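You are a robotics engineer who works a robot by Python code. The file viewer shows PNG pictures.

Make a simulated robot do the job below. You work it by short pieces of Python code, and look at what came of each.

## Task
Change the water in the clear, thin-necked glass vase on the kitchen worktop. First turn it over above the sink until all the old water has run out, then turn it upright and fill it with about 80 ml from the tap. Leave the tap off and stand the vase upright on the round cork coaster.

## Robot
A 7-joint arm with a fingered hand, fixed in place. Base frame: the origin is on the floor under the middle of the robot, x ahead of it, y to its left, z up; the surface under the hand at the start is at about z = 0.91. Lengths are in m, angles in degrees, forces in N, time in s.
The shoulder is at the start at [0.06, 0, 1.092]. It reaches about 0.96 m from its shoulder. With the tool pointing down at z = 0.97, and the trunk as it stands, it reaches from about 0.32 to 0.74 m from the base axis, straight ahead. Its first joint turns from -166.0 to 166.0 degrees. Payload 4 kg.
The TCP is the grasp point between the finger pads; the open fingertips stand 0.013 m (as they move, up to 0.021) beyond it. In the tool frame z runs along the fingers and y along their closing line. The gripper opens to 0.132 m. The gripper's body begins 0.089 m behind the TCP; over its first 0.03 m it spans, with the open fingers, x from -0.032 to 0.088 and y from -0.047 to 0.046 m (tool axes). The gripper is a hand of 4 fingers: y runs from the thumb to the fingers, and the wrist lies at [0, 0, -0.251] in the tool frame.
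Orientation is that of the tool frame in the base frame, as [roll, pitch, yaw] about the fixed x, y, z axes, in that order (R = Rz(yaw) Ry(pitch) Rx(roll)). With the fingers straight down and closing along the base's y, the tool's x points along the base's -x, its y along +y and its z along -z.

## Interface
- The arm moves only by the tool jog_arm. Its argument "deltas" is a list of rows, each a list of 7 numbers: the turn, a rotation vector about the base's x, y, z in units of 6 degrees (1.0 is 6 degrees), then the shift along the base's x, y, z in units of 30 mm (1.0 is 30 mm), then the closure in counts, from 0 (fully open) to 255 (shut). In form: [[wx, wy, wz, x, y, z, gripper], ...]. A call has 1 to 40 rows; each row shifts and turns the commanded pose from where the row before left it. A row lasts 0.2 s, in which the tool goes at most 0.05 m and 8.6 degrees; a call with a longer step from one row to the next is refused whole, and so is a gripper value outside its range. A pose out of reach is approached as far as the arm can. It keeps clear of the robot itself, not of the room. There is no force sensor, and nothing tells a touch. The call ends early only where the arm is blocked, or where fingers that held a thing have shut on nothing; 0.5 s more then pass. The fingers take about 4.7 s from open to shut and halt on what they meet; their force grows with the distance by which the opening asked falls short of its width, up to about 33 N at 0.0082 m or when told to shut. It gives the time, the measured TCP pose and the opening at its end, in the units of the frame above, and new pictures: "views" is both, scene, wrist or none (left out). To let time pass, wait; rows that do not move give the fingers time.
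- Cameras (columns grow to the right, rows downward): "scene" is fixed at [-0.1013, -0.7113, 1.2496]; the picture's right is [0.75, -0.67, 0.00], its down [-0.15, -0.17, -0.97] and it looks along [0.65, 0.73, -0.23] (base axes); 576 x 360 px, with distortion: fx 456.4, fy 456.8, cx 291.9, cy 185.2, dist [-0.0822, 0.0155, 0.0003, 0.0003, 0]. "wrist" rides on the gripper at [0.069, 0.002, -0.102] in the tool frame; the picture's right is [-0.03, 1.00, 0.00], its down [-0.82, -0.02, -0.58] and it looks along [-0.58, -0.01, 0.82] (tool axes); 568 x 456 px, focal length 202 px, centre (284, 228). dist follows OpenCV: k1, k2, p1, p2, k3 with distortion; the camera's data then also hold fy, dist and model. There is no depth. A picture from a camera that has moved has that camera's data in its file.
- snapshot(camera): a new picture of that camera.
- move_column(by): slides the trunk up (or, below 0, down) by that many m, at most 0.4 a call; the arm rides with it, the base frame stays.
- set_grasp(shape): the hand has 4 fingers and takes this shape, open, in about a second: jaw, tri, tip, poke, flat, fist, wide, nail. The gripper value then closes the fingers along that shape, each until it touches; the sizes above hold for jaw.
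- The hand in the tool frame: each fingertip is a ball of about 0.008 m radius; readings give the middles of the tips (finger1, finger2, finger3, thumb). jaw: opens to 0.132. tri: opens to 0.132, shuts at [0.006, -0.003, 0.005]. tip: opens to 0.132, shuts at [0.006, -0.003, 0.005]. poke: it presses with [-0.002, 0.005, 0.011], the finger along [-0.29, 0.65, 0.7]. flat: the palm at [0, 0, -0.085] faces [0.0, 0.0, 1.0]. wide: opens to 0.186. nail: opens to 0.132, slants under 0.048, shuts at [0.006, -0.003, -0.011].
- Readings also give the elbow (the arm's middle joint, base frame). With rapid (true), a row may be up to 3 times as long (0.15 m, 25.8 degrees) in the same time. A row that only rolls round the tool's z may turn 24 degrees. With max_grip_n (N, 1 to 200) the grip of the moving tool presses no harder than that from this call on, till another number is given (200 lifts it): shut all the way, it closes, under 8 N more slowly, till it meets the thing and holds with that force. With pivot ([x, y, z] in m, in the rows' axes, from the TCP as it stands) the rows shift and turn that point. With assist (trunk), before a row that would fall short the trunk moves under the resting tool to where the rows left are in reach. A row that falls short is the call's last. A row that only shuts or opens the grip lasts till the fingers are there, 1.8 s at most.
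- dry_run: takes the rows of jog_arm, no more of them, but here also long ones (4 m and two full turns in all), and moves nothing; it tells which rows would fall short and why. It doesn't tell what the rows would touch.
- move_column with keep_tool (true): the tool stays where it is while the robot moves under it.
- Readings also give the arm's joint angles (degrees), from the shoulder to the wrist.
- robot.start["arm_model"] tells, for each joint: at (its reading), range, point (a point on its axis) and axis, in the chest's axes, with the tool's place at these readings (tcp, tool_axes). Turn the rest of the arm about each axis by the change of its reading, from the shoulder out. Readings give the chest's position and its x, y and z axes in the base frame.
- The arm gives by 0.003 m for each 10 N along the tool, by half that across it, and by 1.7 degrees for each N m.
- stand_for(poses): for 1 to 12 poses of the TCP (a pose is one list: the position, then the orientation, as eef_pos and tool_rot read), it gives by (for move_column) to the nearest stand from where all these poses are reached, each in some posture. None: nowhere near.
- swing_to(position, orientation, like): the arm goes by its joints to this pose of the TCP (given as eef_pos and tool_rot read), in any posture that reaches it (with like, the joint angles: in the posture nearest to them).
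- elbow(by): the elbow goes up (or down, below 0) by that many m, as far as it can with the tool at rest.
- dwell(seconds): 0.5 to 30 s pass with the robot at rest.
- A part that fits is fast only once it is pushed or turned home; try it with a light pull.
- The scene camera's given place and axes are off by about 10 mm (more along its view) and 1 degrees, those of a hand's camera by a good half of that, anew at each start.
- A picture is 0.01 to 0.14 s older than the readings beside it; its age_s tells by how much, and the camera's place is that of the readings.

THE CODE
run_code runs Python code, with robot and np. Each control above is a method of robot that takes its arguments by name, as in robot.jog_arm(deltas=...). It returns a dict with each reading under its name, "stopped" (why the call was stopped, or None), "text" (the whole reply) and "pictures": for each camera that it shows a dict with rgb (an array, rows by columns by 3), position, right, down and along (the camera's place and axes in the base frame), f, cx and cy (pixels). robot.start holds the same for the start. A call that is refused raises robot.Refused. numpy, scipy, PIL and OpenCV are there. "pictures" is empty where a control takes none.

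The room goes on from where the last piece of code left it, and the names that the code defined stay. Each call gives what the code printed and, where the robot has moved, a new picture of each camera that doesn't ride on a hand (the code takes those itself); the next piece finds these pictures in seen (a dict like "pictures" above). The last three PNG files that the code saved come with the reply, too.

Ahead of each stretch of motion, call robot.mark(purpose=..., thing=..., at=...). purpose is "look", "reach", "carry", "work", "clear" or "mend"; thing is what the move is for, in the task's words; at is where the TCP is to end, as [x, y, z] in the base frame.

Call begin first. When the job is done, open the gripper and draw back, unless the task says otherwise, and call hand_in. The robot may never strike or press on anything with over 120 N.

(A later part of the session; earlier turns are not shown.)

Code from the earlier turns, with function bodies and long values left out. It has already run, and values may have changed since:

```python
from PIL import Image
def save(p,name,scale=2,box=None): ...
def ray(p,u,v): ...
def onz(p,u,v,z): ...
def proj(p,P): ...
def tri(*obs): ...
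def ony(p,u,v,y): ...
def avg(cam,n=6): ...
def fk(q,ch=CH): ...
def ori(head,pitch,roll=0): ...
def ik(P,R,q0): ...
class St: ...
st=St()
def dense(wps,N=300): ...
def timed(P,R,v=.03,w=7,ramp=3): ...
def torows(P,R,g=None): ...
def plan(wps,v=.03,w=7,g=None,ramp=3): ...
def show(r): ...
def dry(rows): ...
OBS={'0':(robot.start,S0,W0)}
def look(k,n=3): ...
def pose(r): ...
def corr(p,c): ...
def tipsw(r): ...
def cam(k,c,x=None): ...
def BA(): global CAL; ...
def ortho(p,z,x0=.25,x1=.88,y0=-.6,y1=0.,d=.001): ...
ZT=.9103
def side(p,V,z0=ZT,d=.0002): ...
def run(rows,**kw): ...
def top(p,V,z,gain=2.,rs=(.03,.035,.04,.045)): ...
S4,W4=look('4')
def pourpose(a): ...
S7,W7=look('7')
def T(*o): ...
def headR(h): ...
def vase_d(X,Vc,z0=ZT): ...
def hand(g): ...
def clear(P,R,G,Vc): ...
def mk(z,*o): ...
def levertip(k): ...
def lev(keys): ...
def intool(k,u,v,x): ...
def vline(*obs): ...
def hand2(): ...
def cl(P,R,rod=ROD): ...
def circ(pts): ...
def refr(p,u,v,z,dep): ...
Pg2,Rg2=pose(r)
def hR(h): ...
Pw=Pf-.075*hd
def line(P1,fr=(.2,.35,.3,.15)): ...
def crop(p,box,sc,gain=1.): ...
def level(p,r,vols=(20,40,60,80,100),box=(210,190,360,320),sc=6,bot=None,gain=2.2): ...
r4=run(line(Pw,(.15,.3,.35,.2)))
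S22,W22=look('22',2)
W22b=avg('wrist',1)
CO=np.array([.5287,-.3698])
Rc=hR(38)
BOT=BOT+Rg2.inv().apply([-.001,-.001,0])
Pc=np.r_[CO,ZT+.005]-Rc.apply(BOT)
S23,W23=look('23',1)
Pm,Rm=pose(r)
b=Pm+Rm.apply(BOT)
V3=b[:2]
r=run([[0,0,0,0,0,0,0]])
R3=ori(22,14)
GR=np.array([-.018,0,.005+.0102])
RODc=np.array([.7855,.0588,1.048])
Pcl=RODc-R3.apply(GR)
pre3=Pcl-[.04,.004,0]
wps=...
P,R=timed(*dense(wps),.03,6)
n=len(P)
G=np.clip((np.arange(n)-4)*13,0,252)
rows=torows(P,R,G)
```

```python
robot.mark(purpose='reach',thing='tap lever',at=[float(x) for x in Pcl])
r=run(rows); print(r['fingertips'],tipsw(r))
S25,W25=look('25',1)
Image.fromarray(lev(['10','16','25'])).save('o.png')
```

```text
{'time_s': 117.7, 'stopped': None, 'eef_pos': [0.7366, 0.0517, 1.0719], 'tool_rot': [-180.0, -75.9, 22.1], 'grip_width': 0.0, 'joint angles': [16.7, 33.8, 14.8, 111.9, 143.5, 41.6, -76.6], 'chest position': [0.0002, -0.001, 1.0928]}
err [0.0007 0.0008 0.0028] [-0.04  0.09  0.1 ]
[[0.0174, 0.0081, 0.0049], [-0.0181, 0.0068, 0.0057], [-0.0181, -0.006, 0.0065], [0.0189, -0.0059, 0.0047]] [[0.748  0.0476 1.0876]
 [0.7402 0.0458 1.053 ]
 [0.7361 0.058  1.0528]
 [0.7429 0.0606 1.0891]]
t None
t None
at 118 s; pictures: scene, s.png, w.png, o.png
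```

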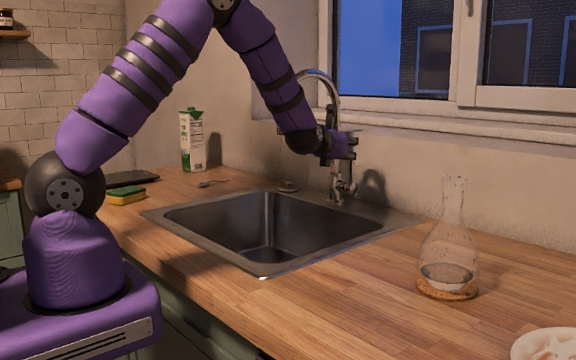

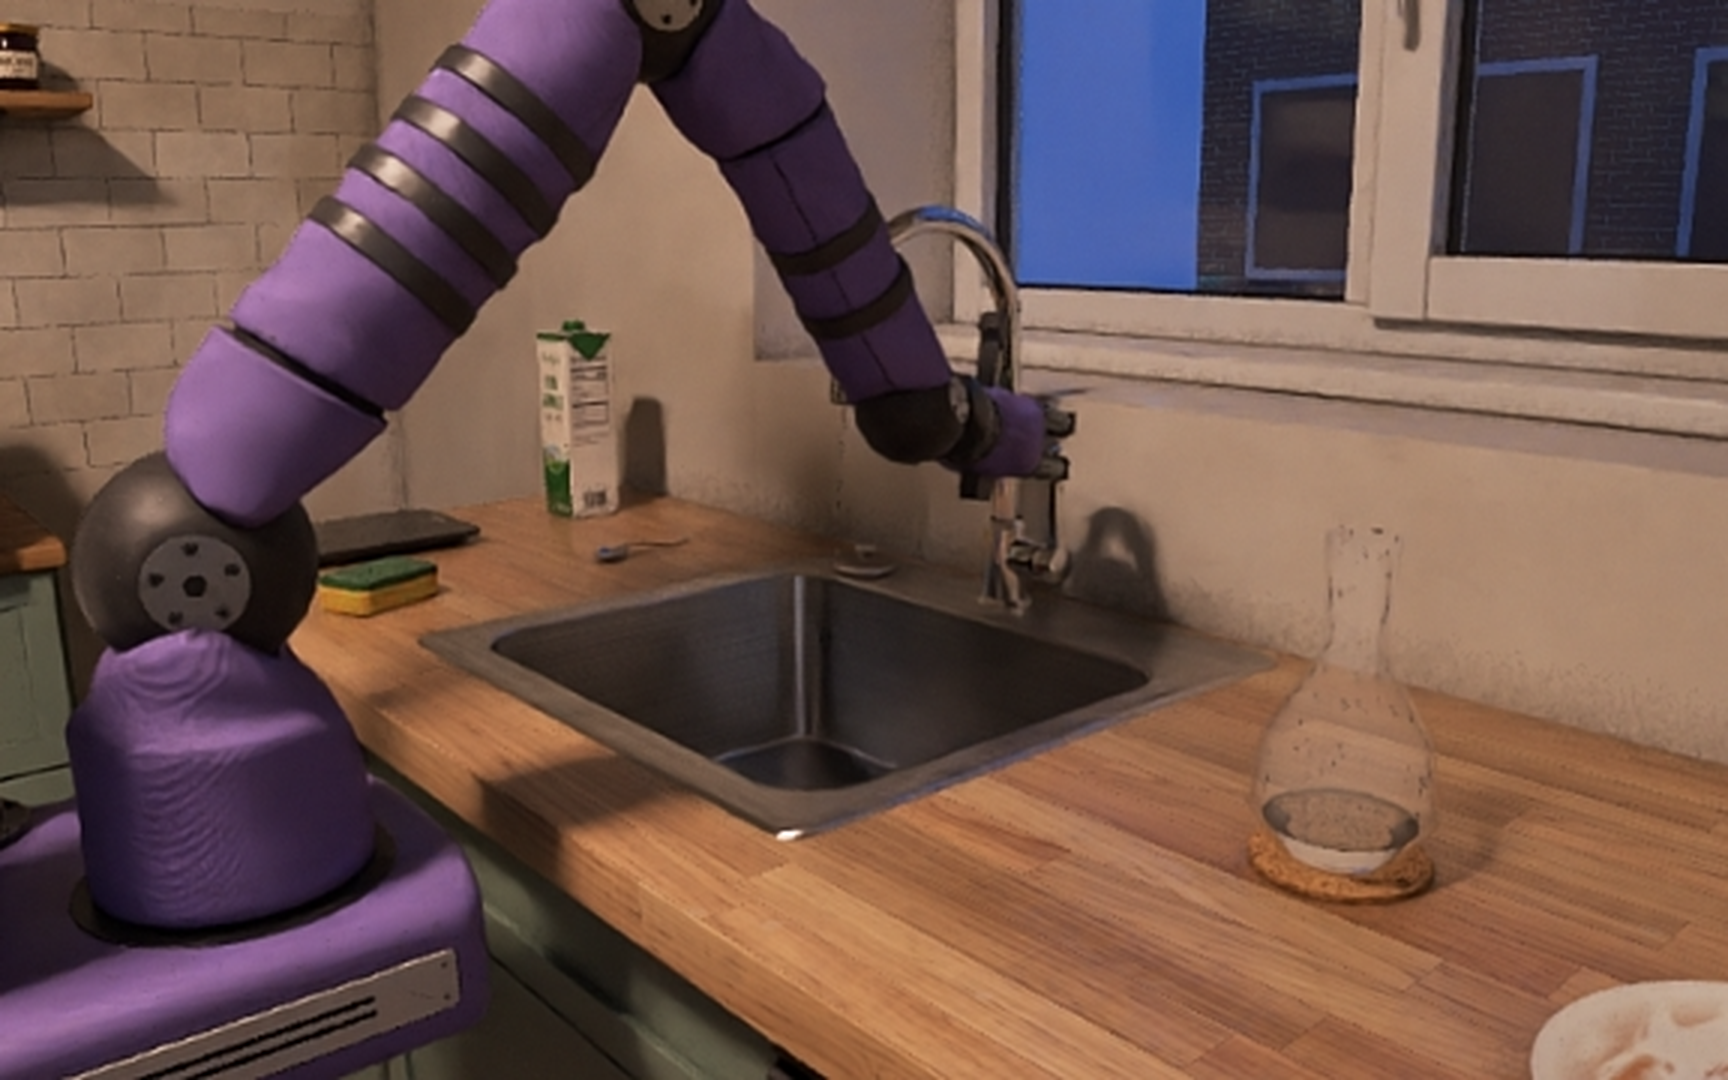

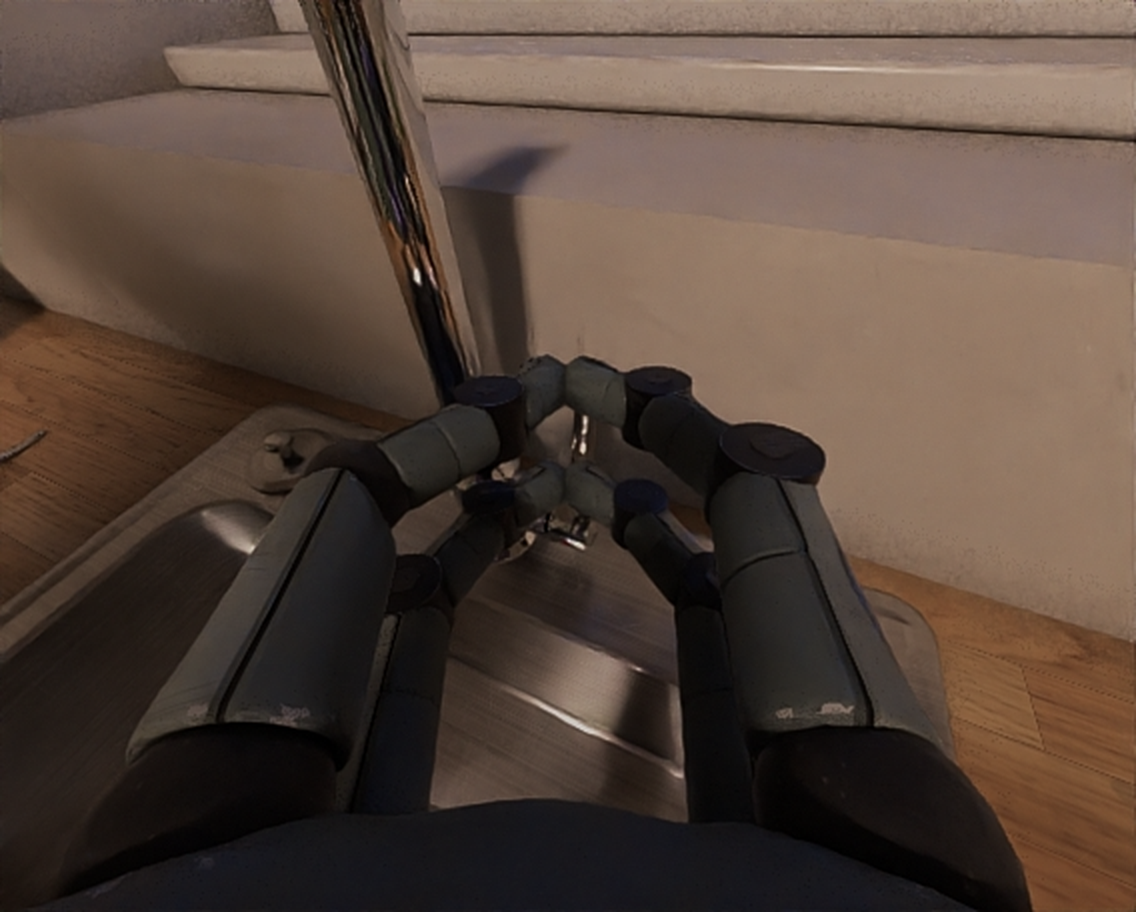

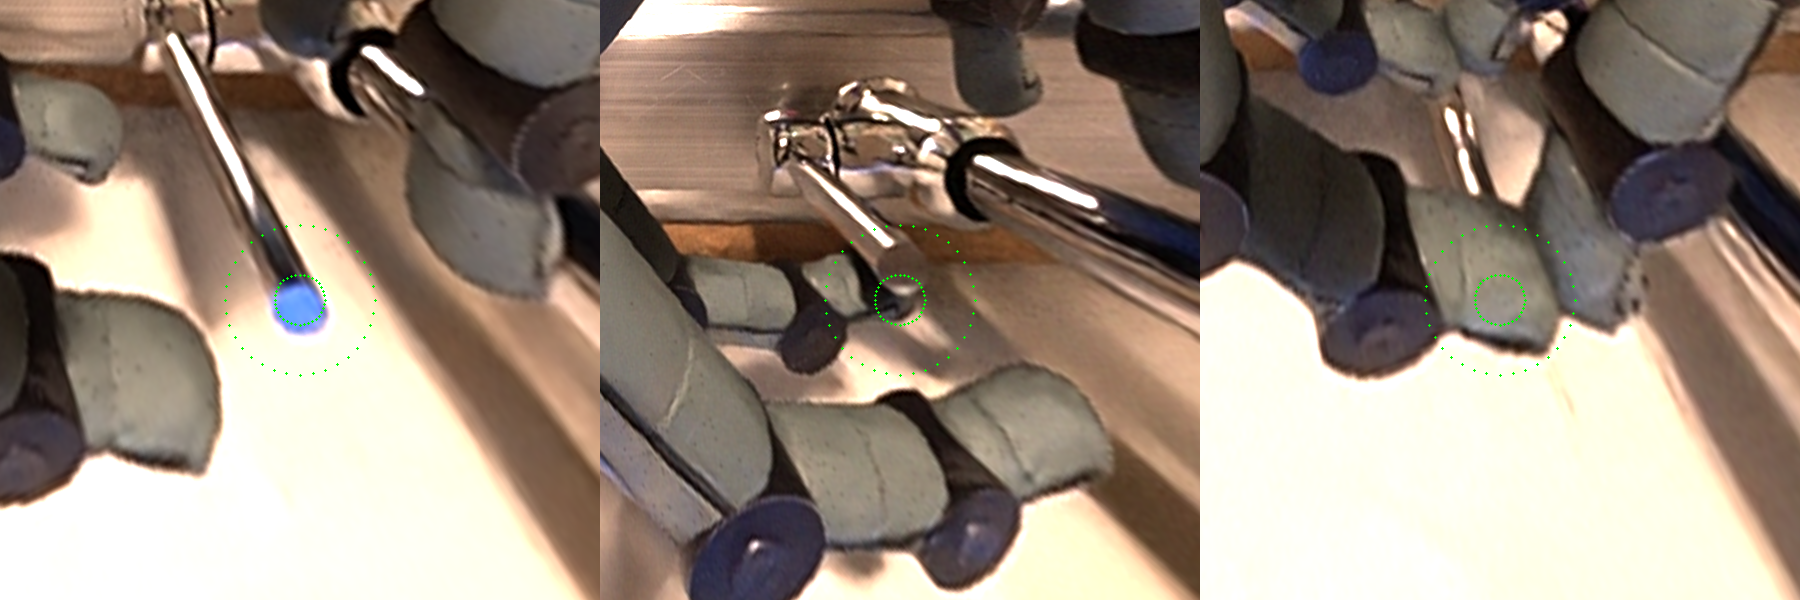

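```python
tg=Pcl+[.0065,0,-.001]
robot.mark(purpose='work',thing='tap lever: push back to shut',at=[float(x) for x in tg])
d=tg-st.P; fx=np.array([.12,.32,.52,.66,.76,.85,.93,1]); fy=np.minimum(fx/.55,1)
r=run(torows([st.P+d*[a,b,b] for a,b in zip(fx,fy)],[R3]*8)); print(r['fingertips'],tipsw(r))
S26,W26=look('26',1)
Image.fromarray(lev(['11','16','26'])).save('o.png')
```

```text
{'time_s': 120.0, 'stopped': None, 'eef_pos': [0.7728, 0.0534, 1.0666], 'tool_rot': [-179.2, -75.3, 21.3], 'grip_width': 0.0, 'joint angles': [15.3, 38.2, 14.7, 103.3, 141.4, 36.9, -73.7], 'chest position': [-0.0021, 0.0012, 1.0929]}
err [-0.0096 -0.0015 -0.0015] [-0.07  0.72  0.08]
[[0.0174, 0.0081, 0.0049], [-0.0187, 0.006, 0.0042], [-0.0185, -0.0095, 0.0049], [0.0187, -0.0055, 0.0046]] [[0.7843 0.0493 1.0822]
 [0.7744 0.0476 1.0474]
 [0.7692 0.0623 1.0475]
 [0.7793 0.0619 1.0835]]
t None
t None
at 120 s; pictures: scene, s.png, w.png, o.png
```

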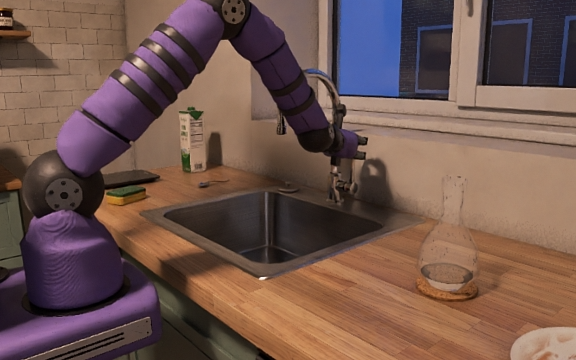

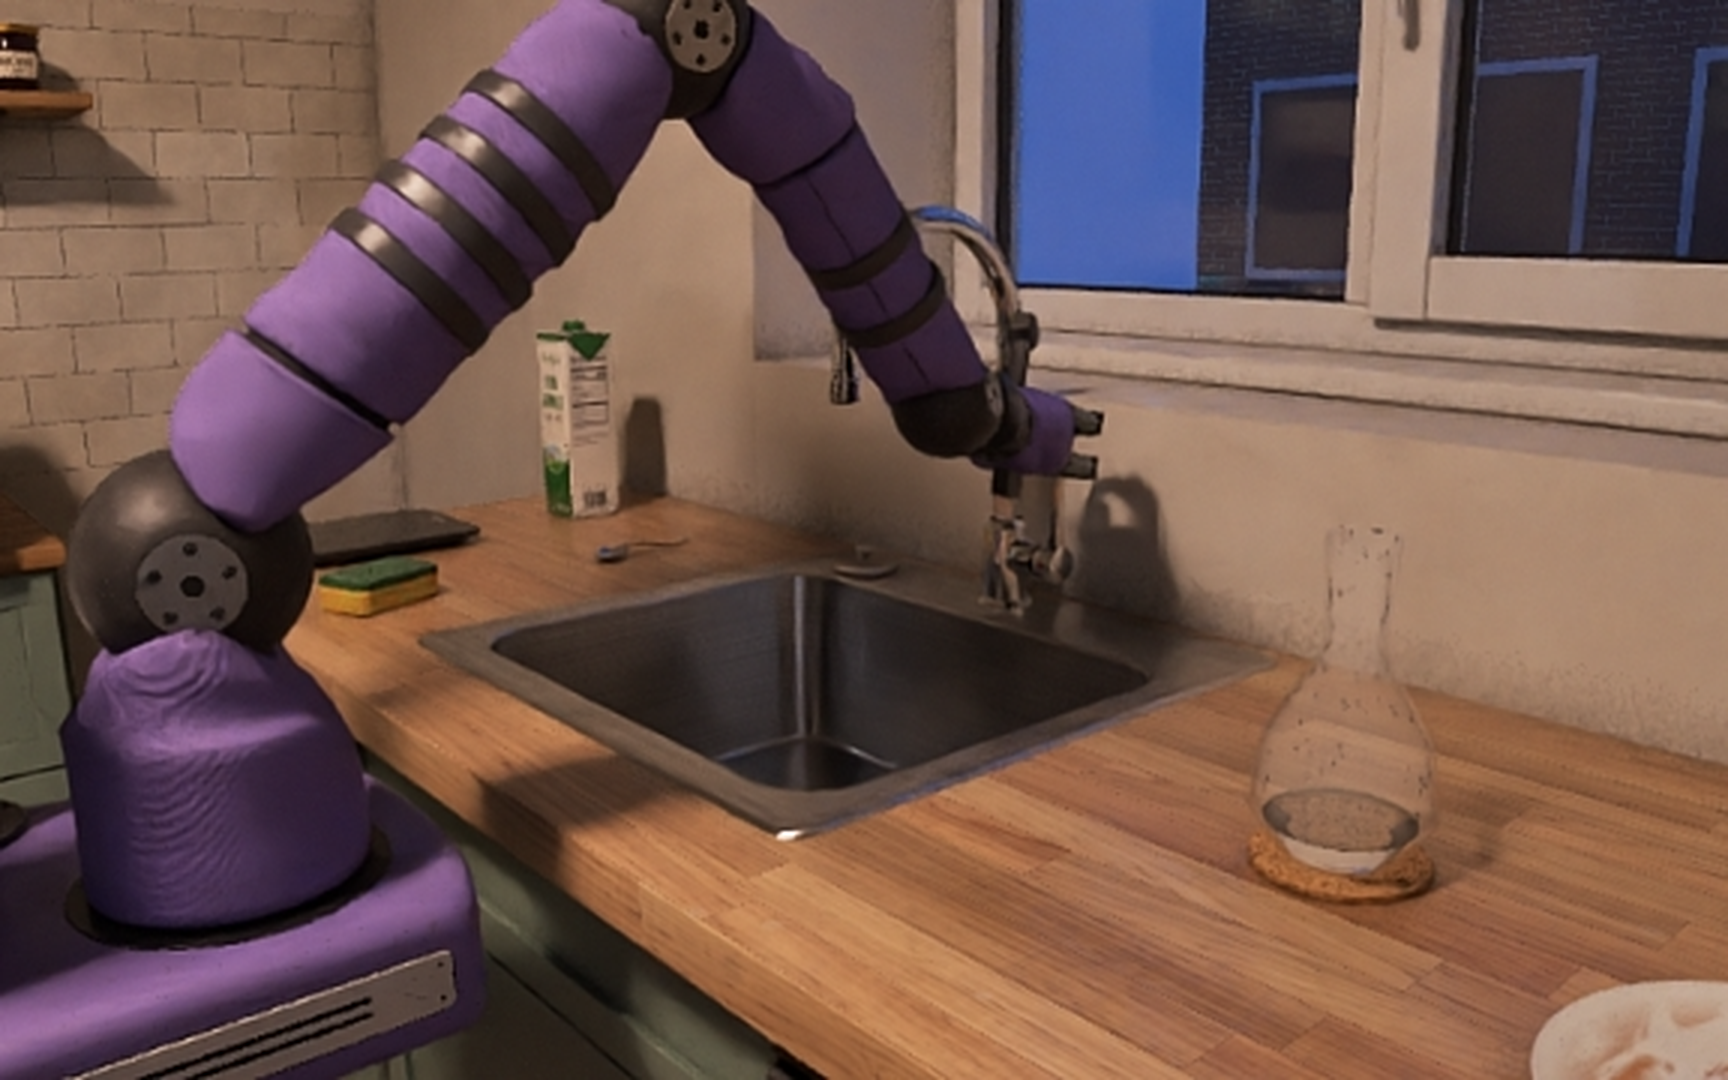

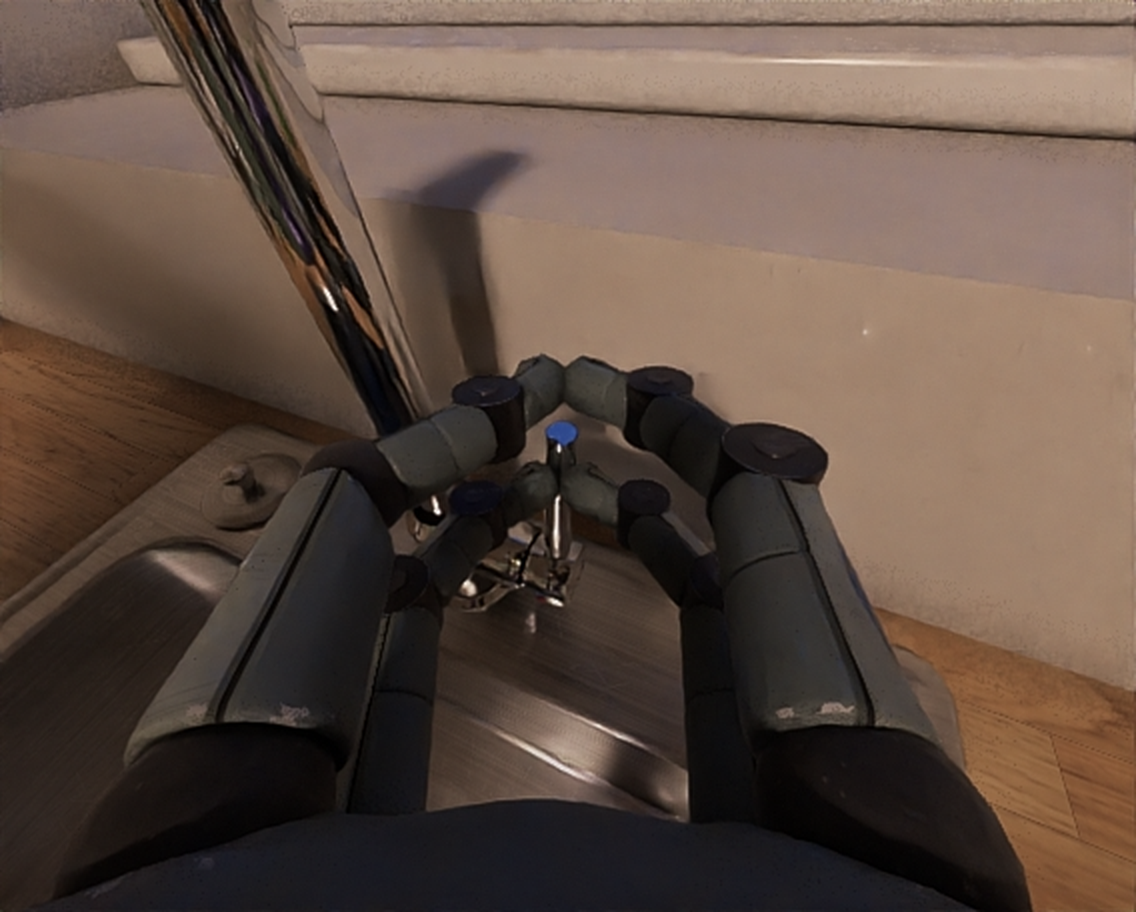

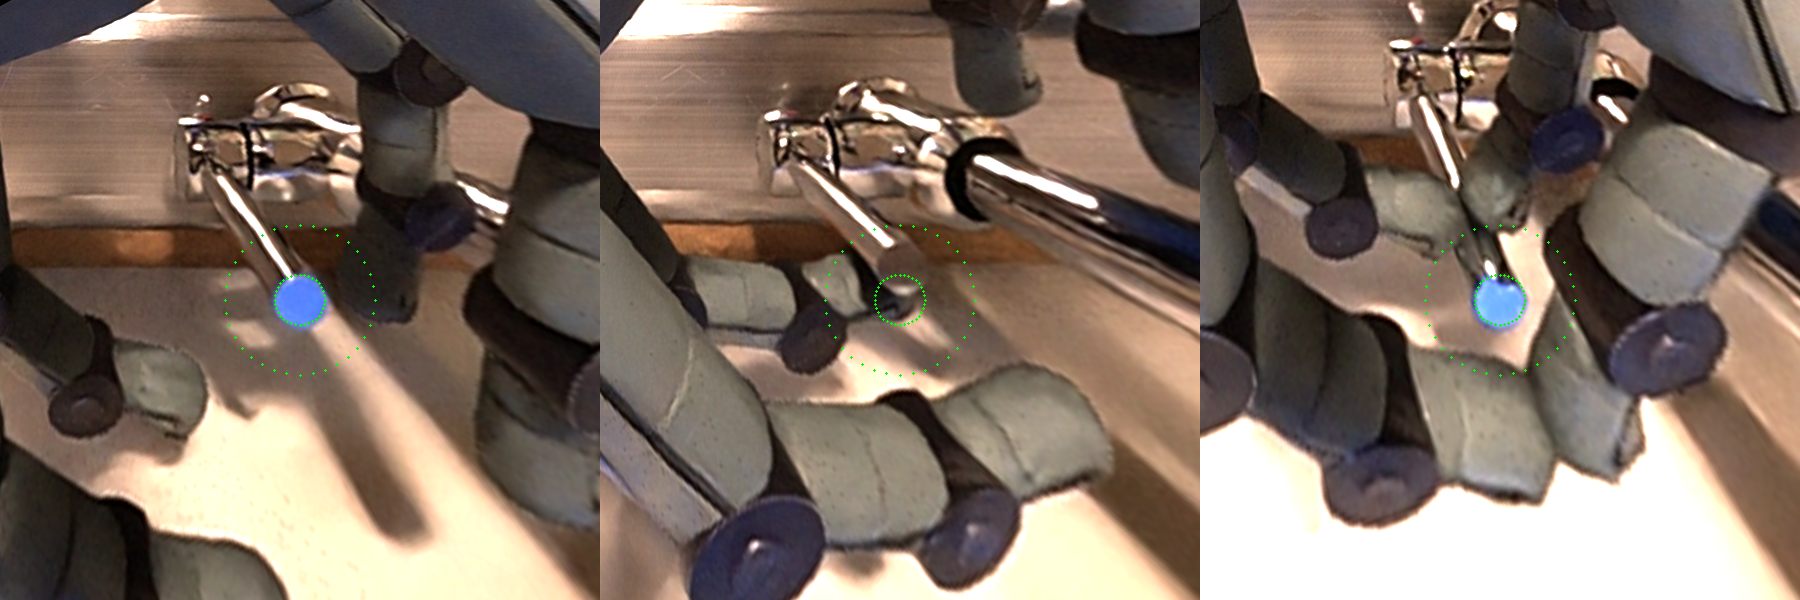

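```python
Pe=np.array([.63,-.07,1.16])
P,R=timed(*dense([([.74,.041,1.074],R3),(Pe,ori(28,14))]),.018,5); n=len(P)
G=np.clip(252-(np.arange(n)-3)*252/(n-4),0,252)
robot.mark(purpose='clear',thing='tap lever',at=[float(x) for x in Pe])
r=run(torows(P,R,G)+[[0,0,0,0,0,0,0]]*8)
S27,W27=look('27',2)
Image.fromarray(np.hstack([level(S27,r,(0,80),box=(405,245,490,310),sc=10,bot=np.array([.5325,-.3696,.9148]),gain=1.3),crop(S27,(262,125,392,255),5,1.6),crop(S7,(262,125,392,255),5,1.6)])).save('l.png')
print((proj(cam('27','w'),[.786,.058,1.0656])+.4)*2)
```

```text
{'time_s': 124.9, 'stopped': None, 'eef_pos': [0.6306, -0.0693, 1.16], 'tool_rot': [179.1, -75.9, 28.9], 'grip_width': 0.1316, 'joint angles': [37.4, 17.4, 11.7, 119.2, 105.3, 52.9, -48.1], 'chest position': [-0.0003, -0.0009, 1.0916]}
err [0.0006 0.0007 0.    ] [-0.24 -0.02  0.03]
t None
t None
[[514.7225 345.5133]]
at 125 s; pictures: scene, s.png, w.png
```

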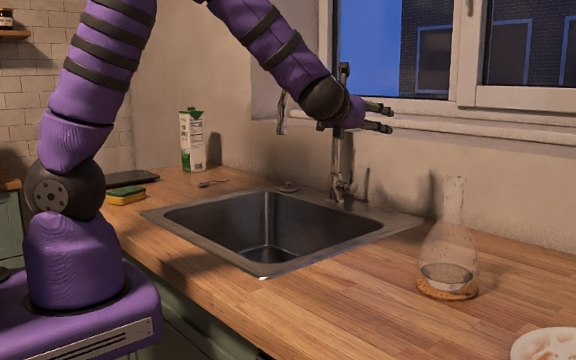

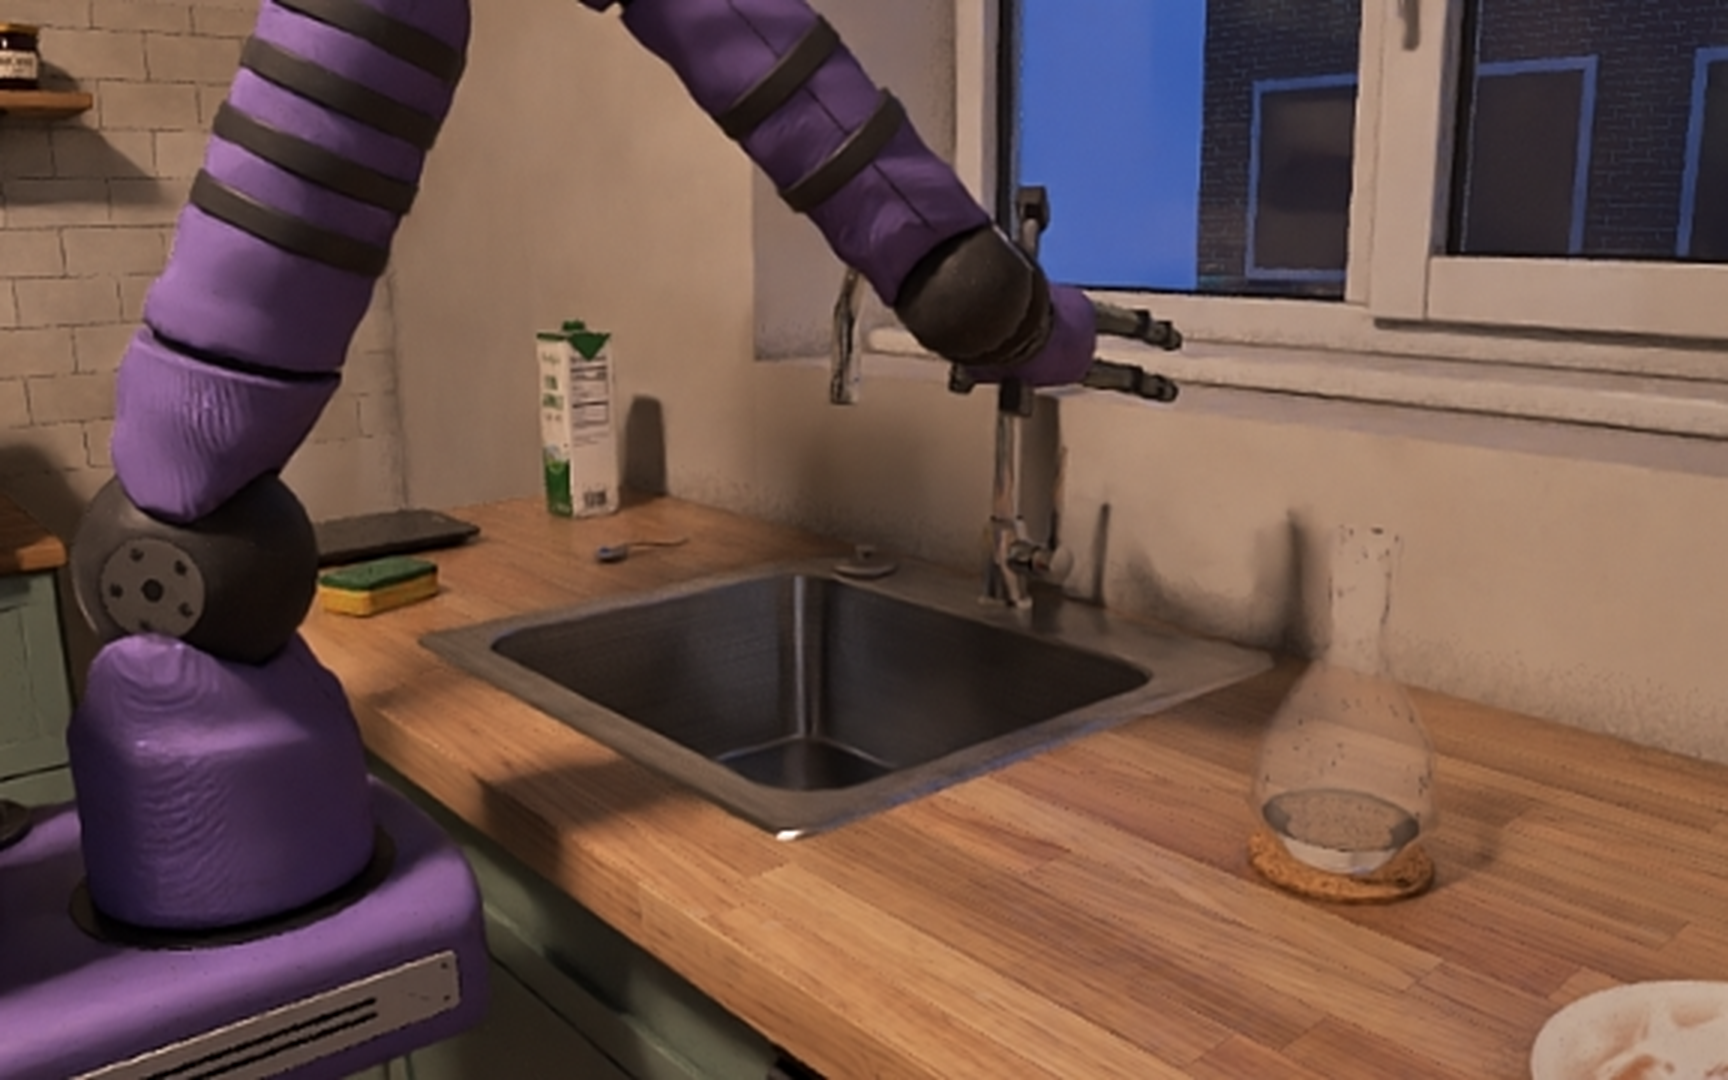

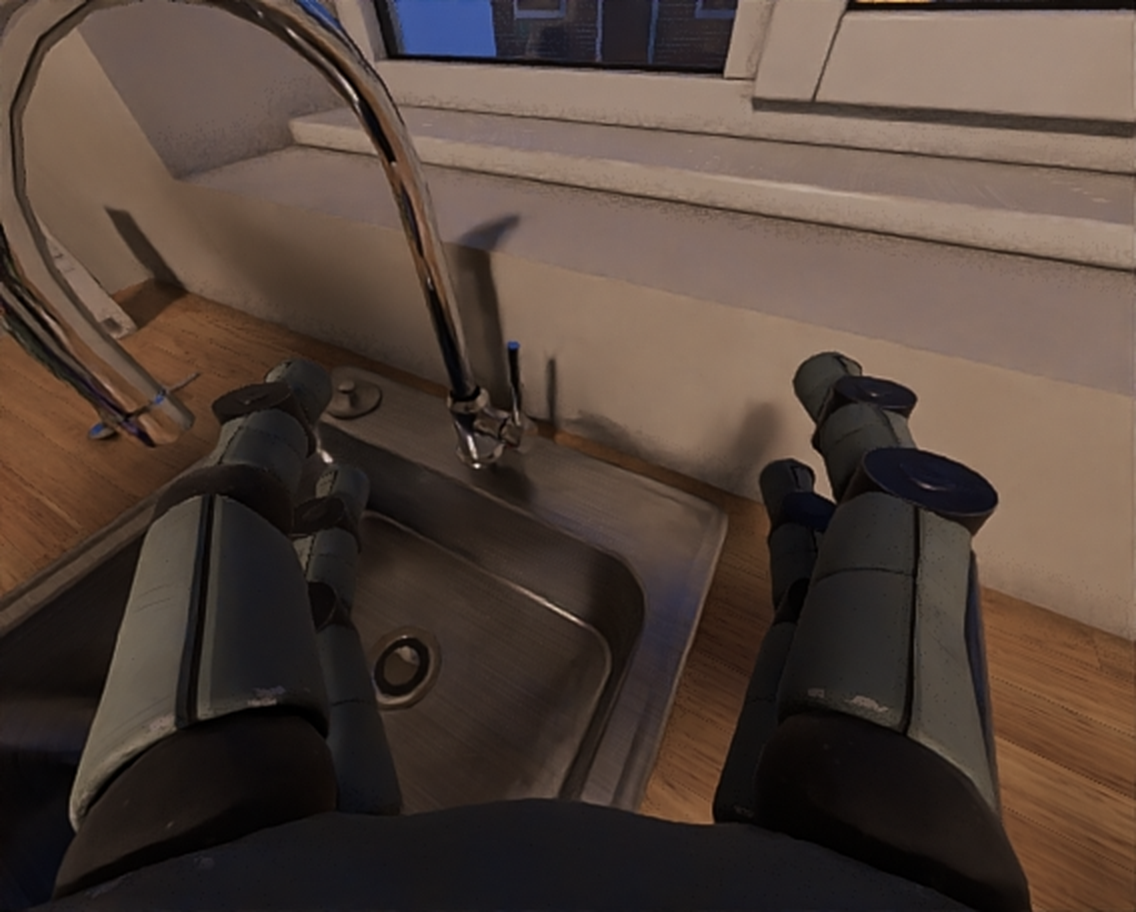

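View /workdir/runs/start0/l.png

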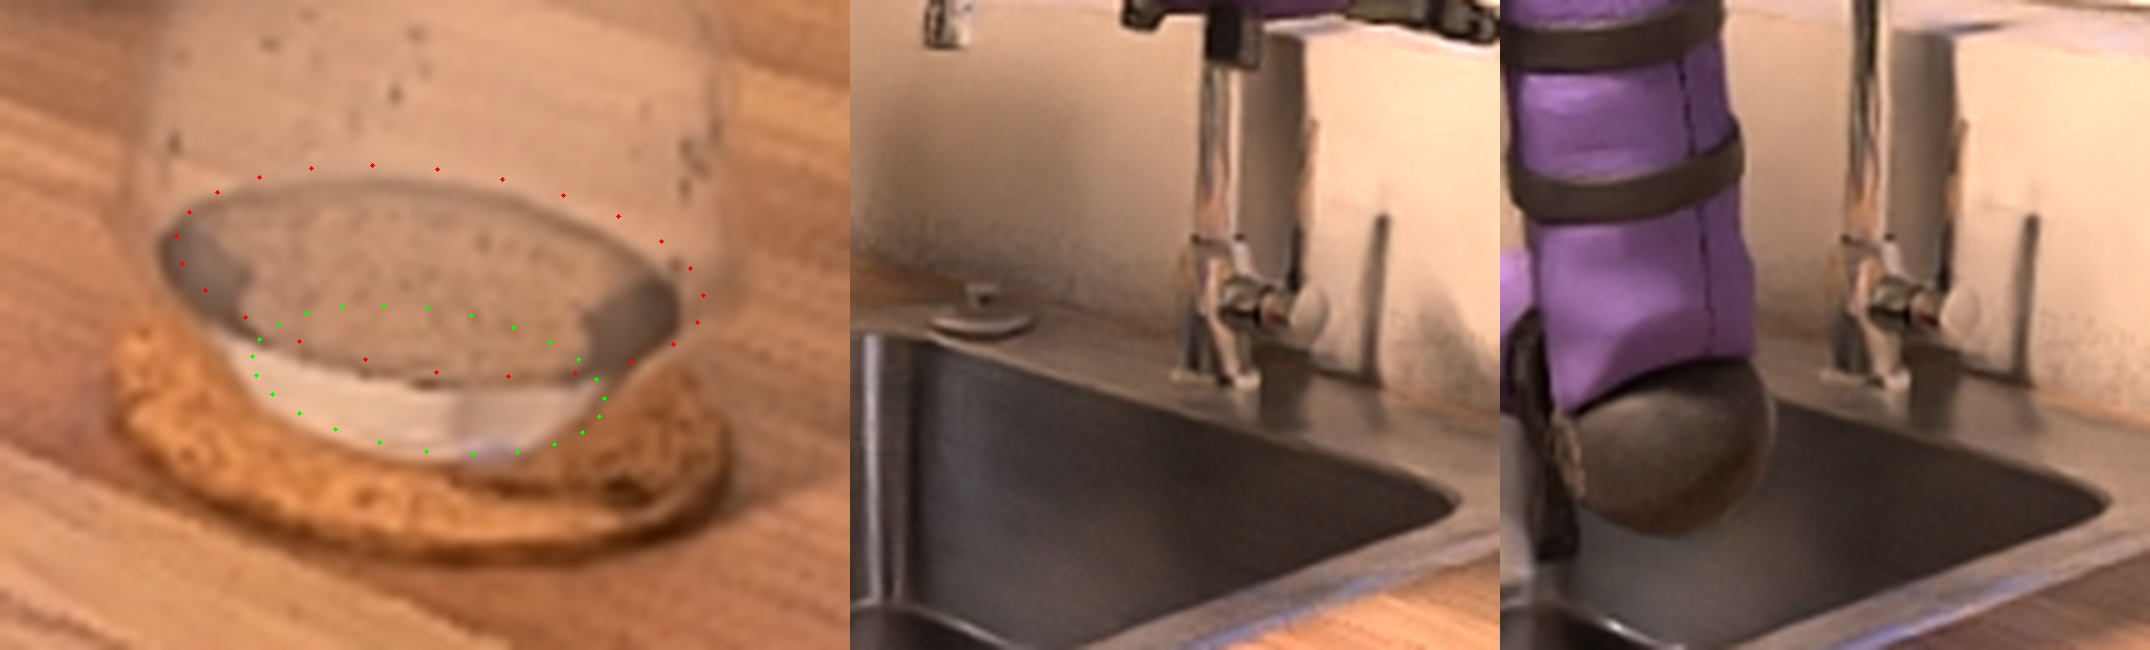

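Request:
hand_in()

```text
Handed in.
```

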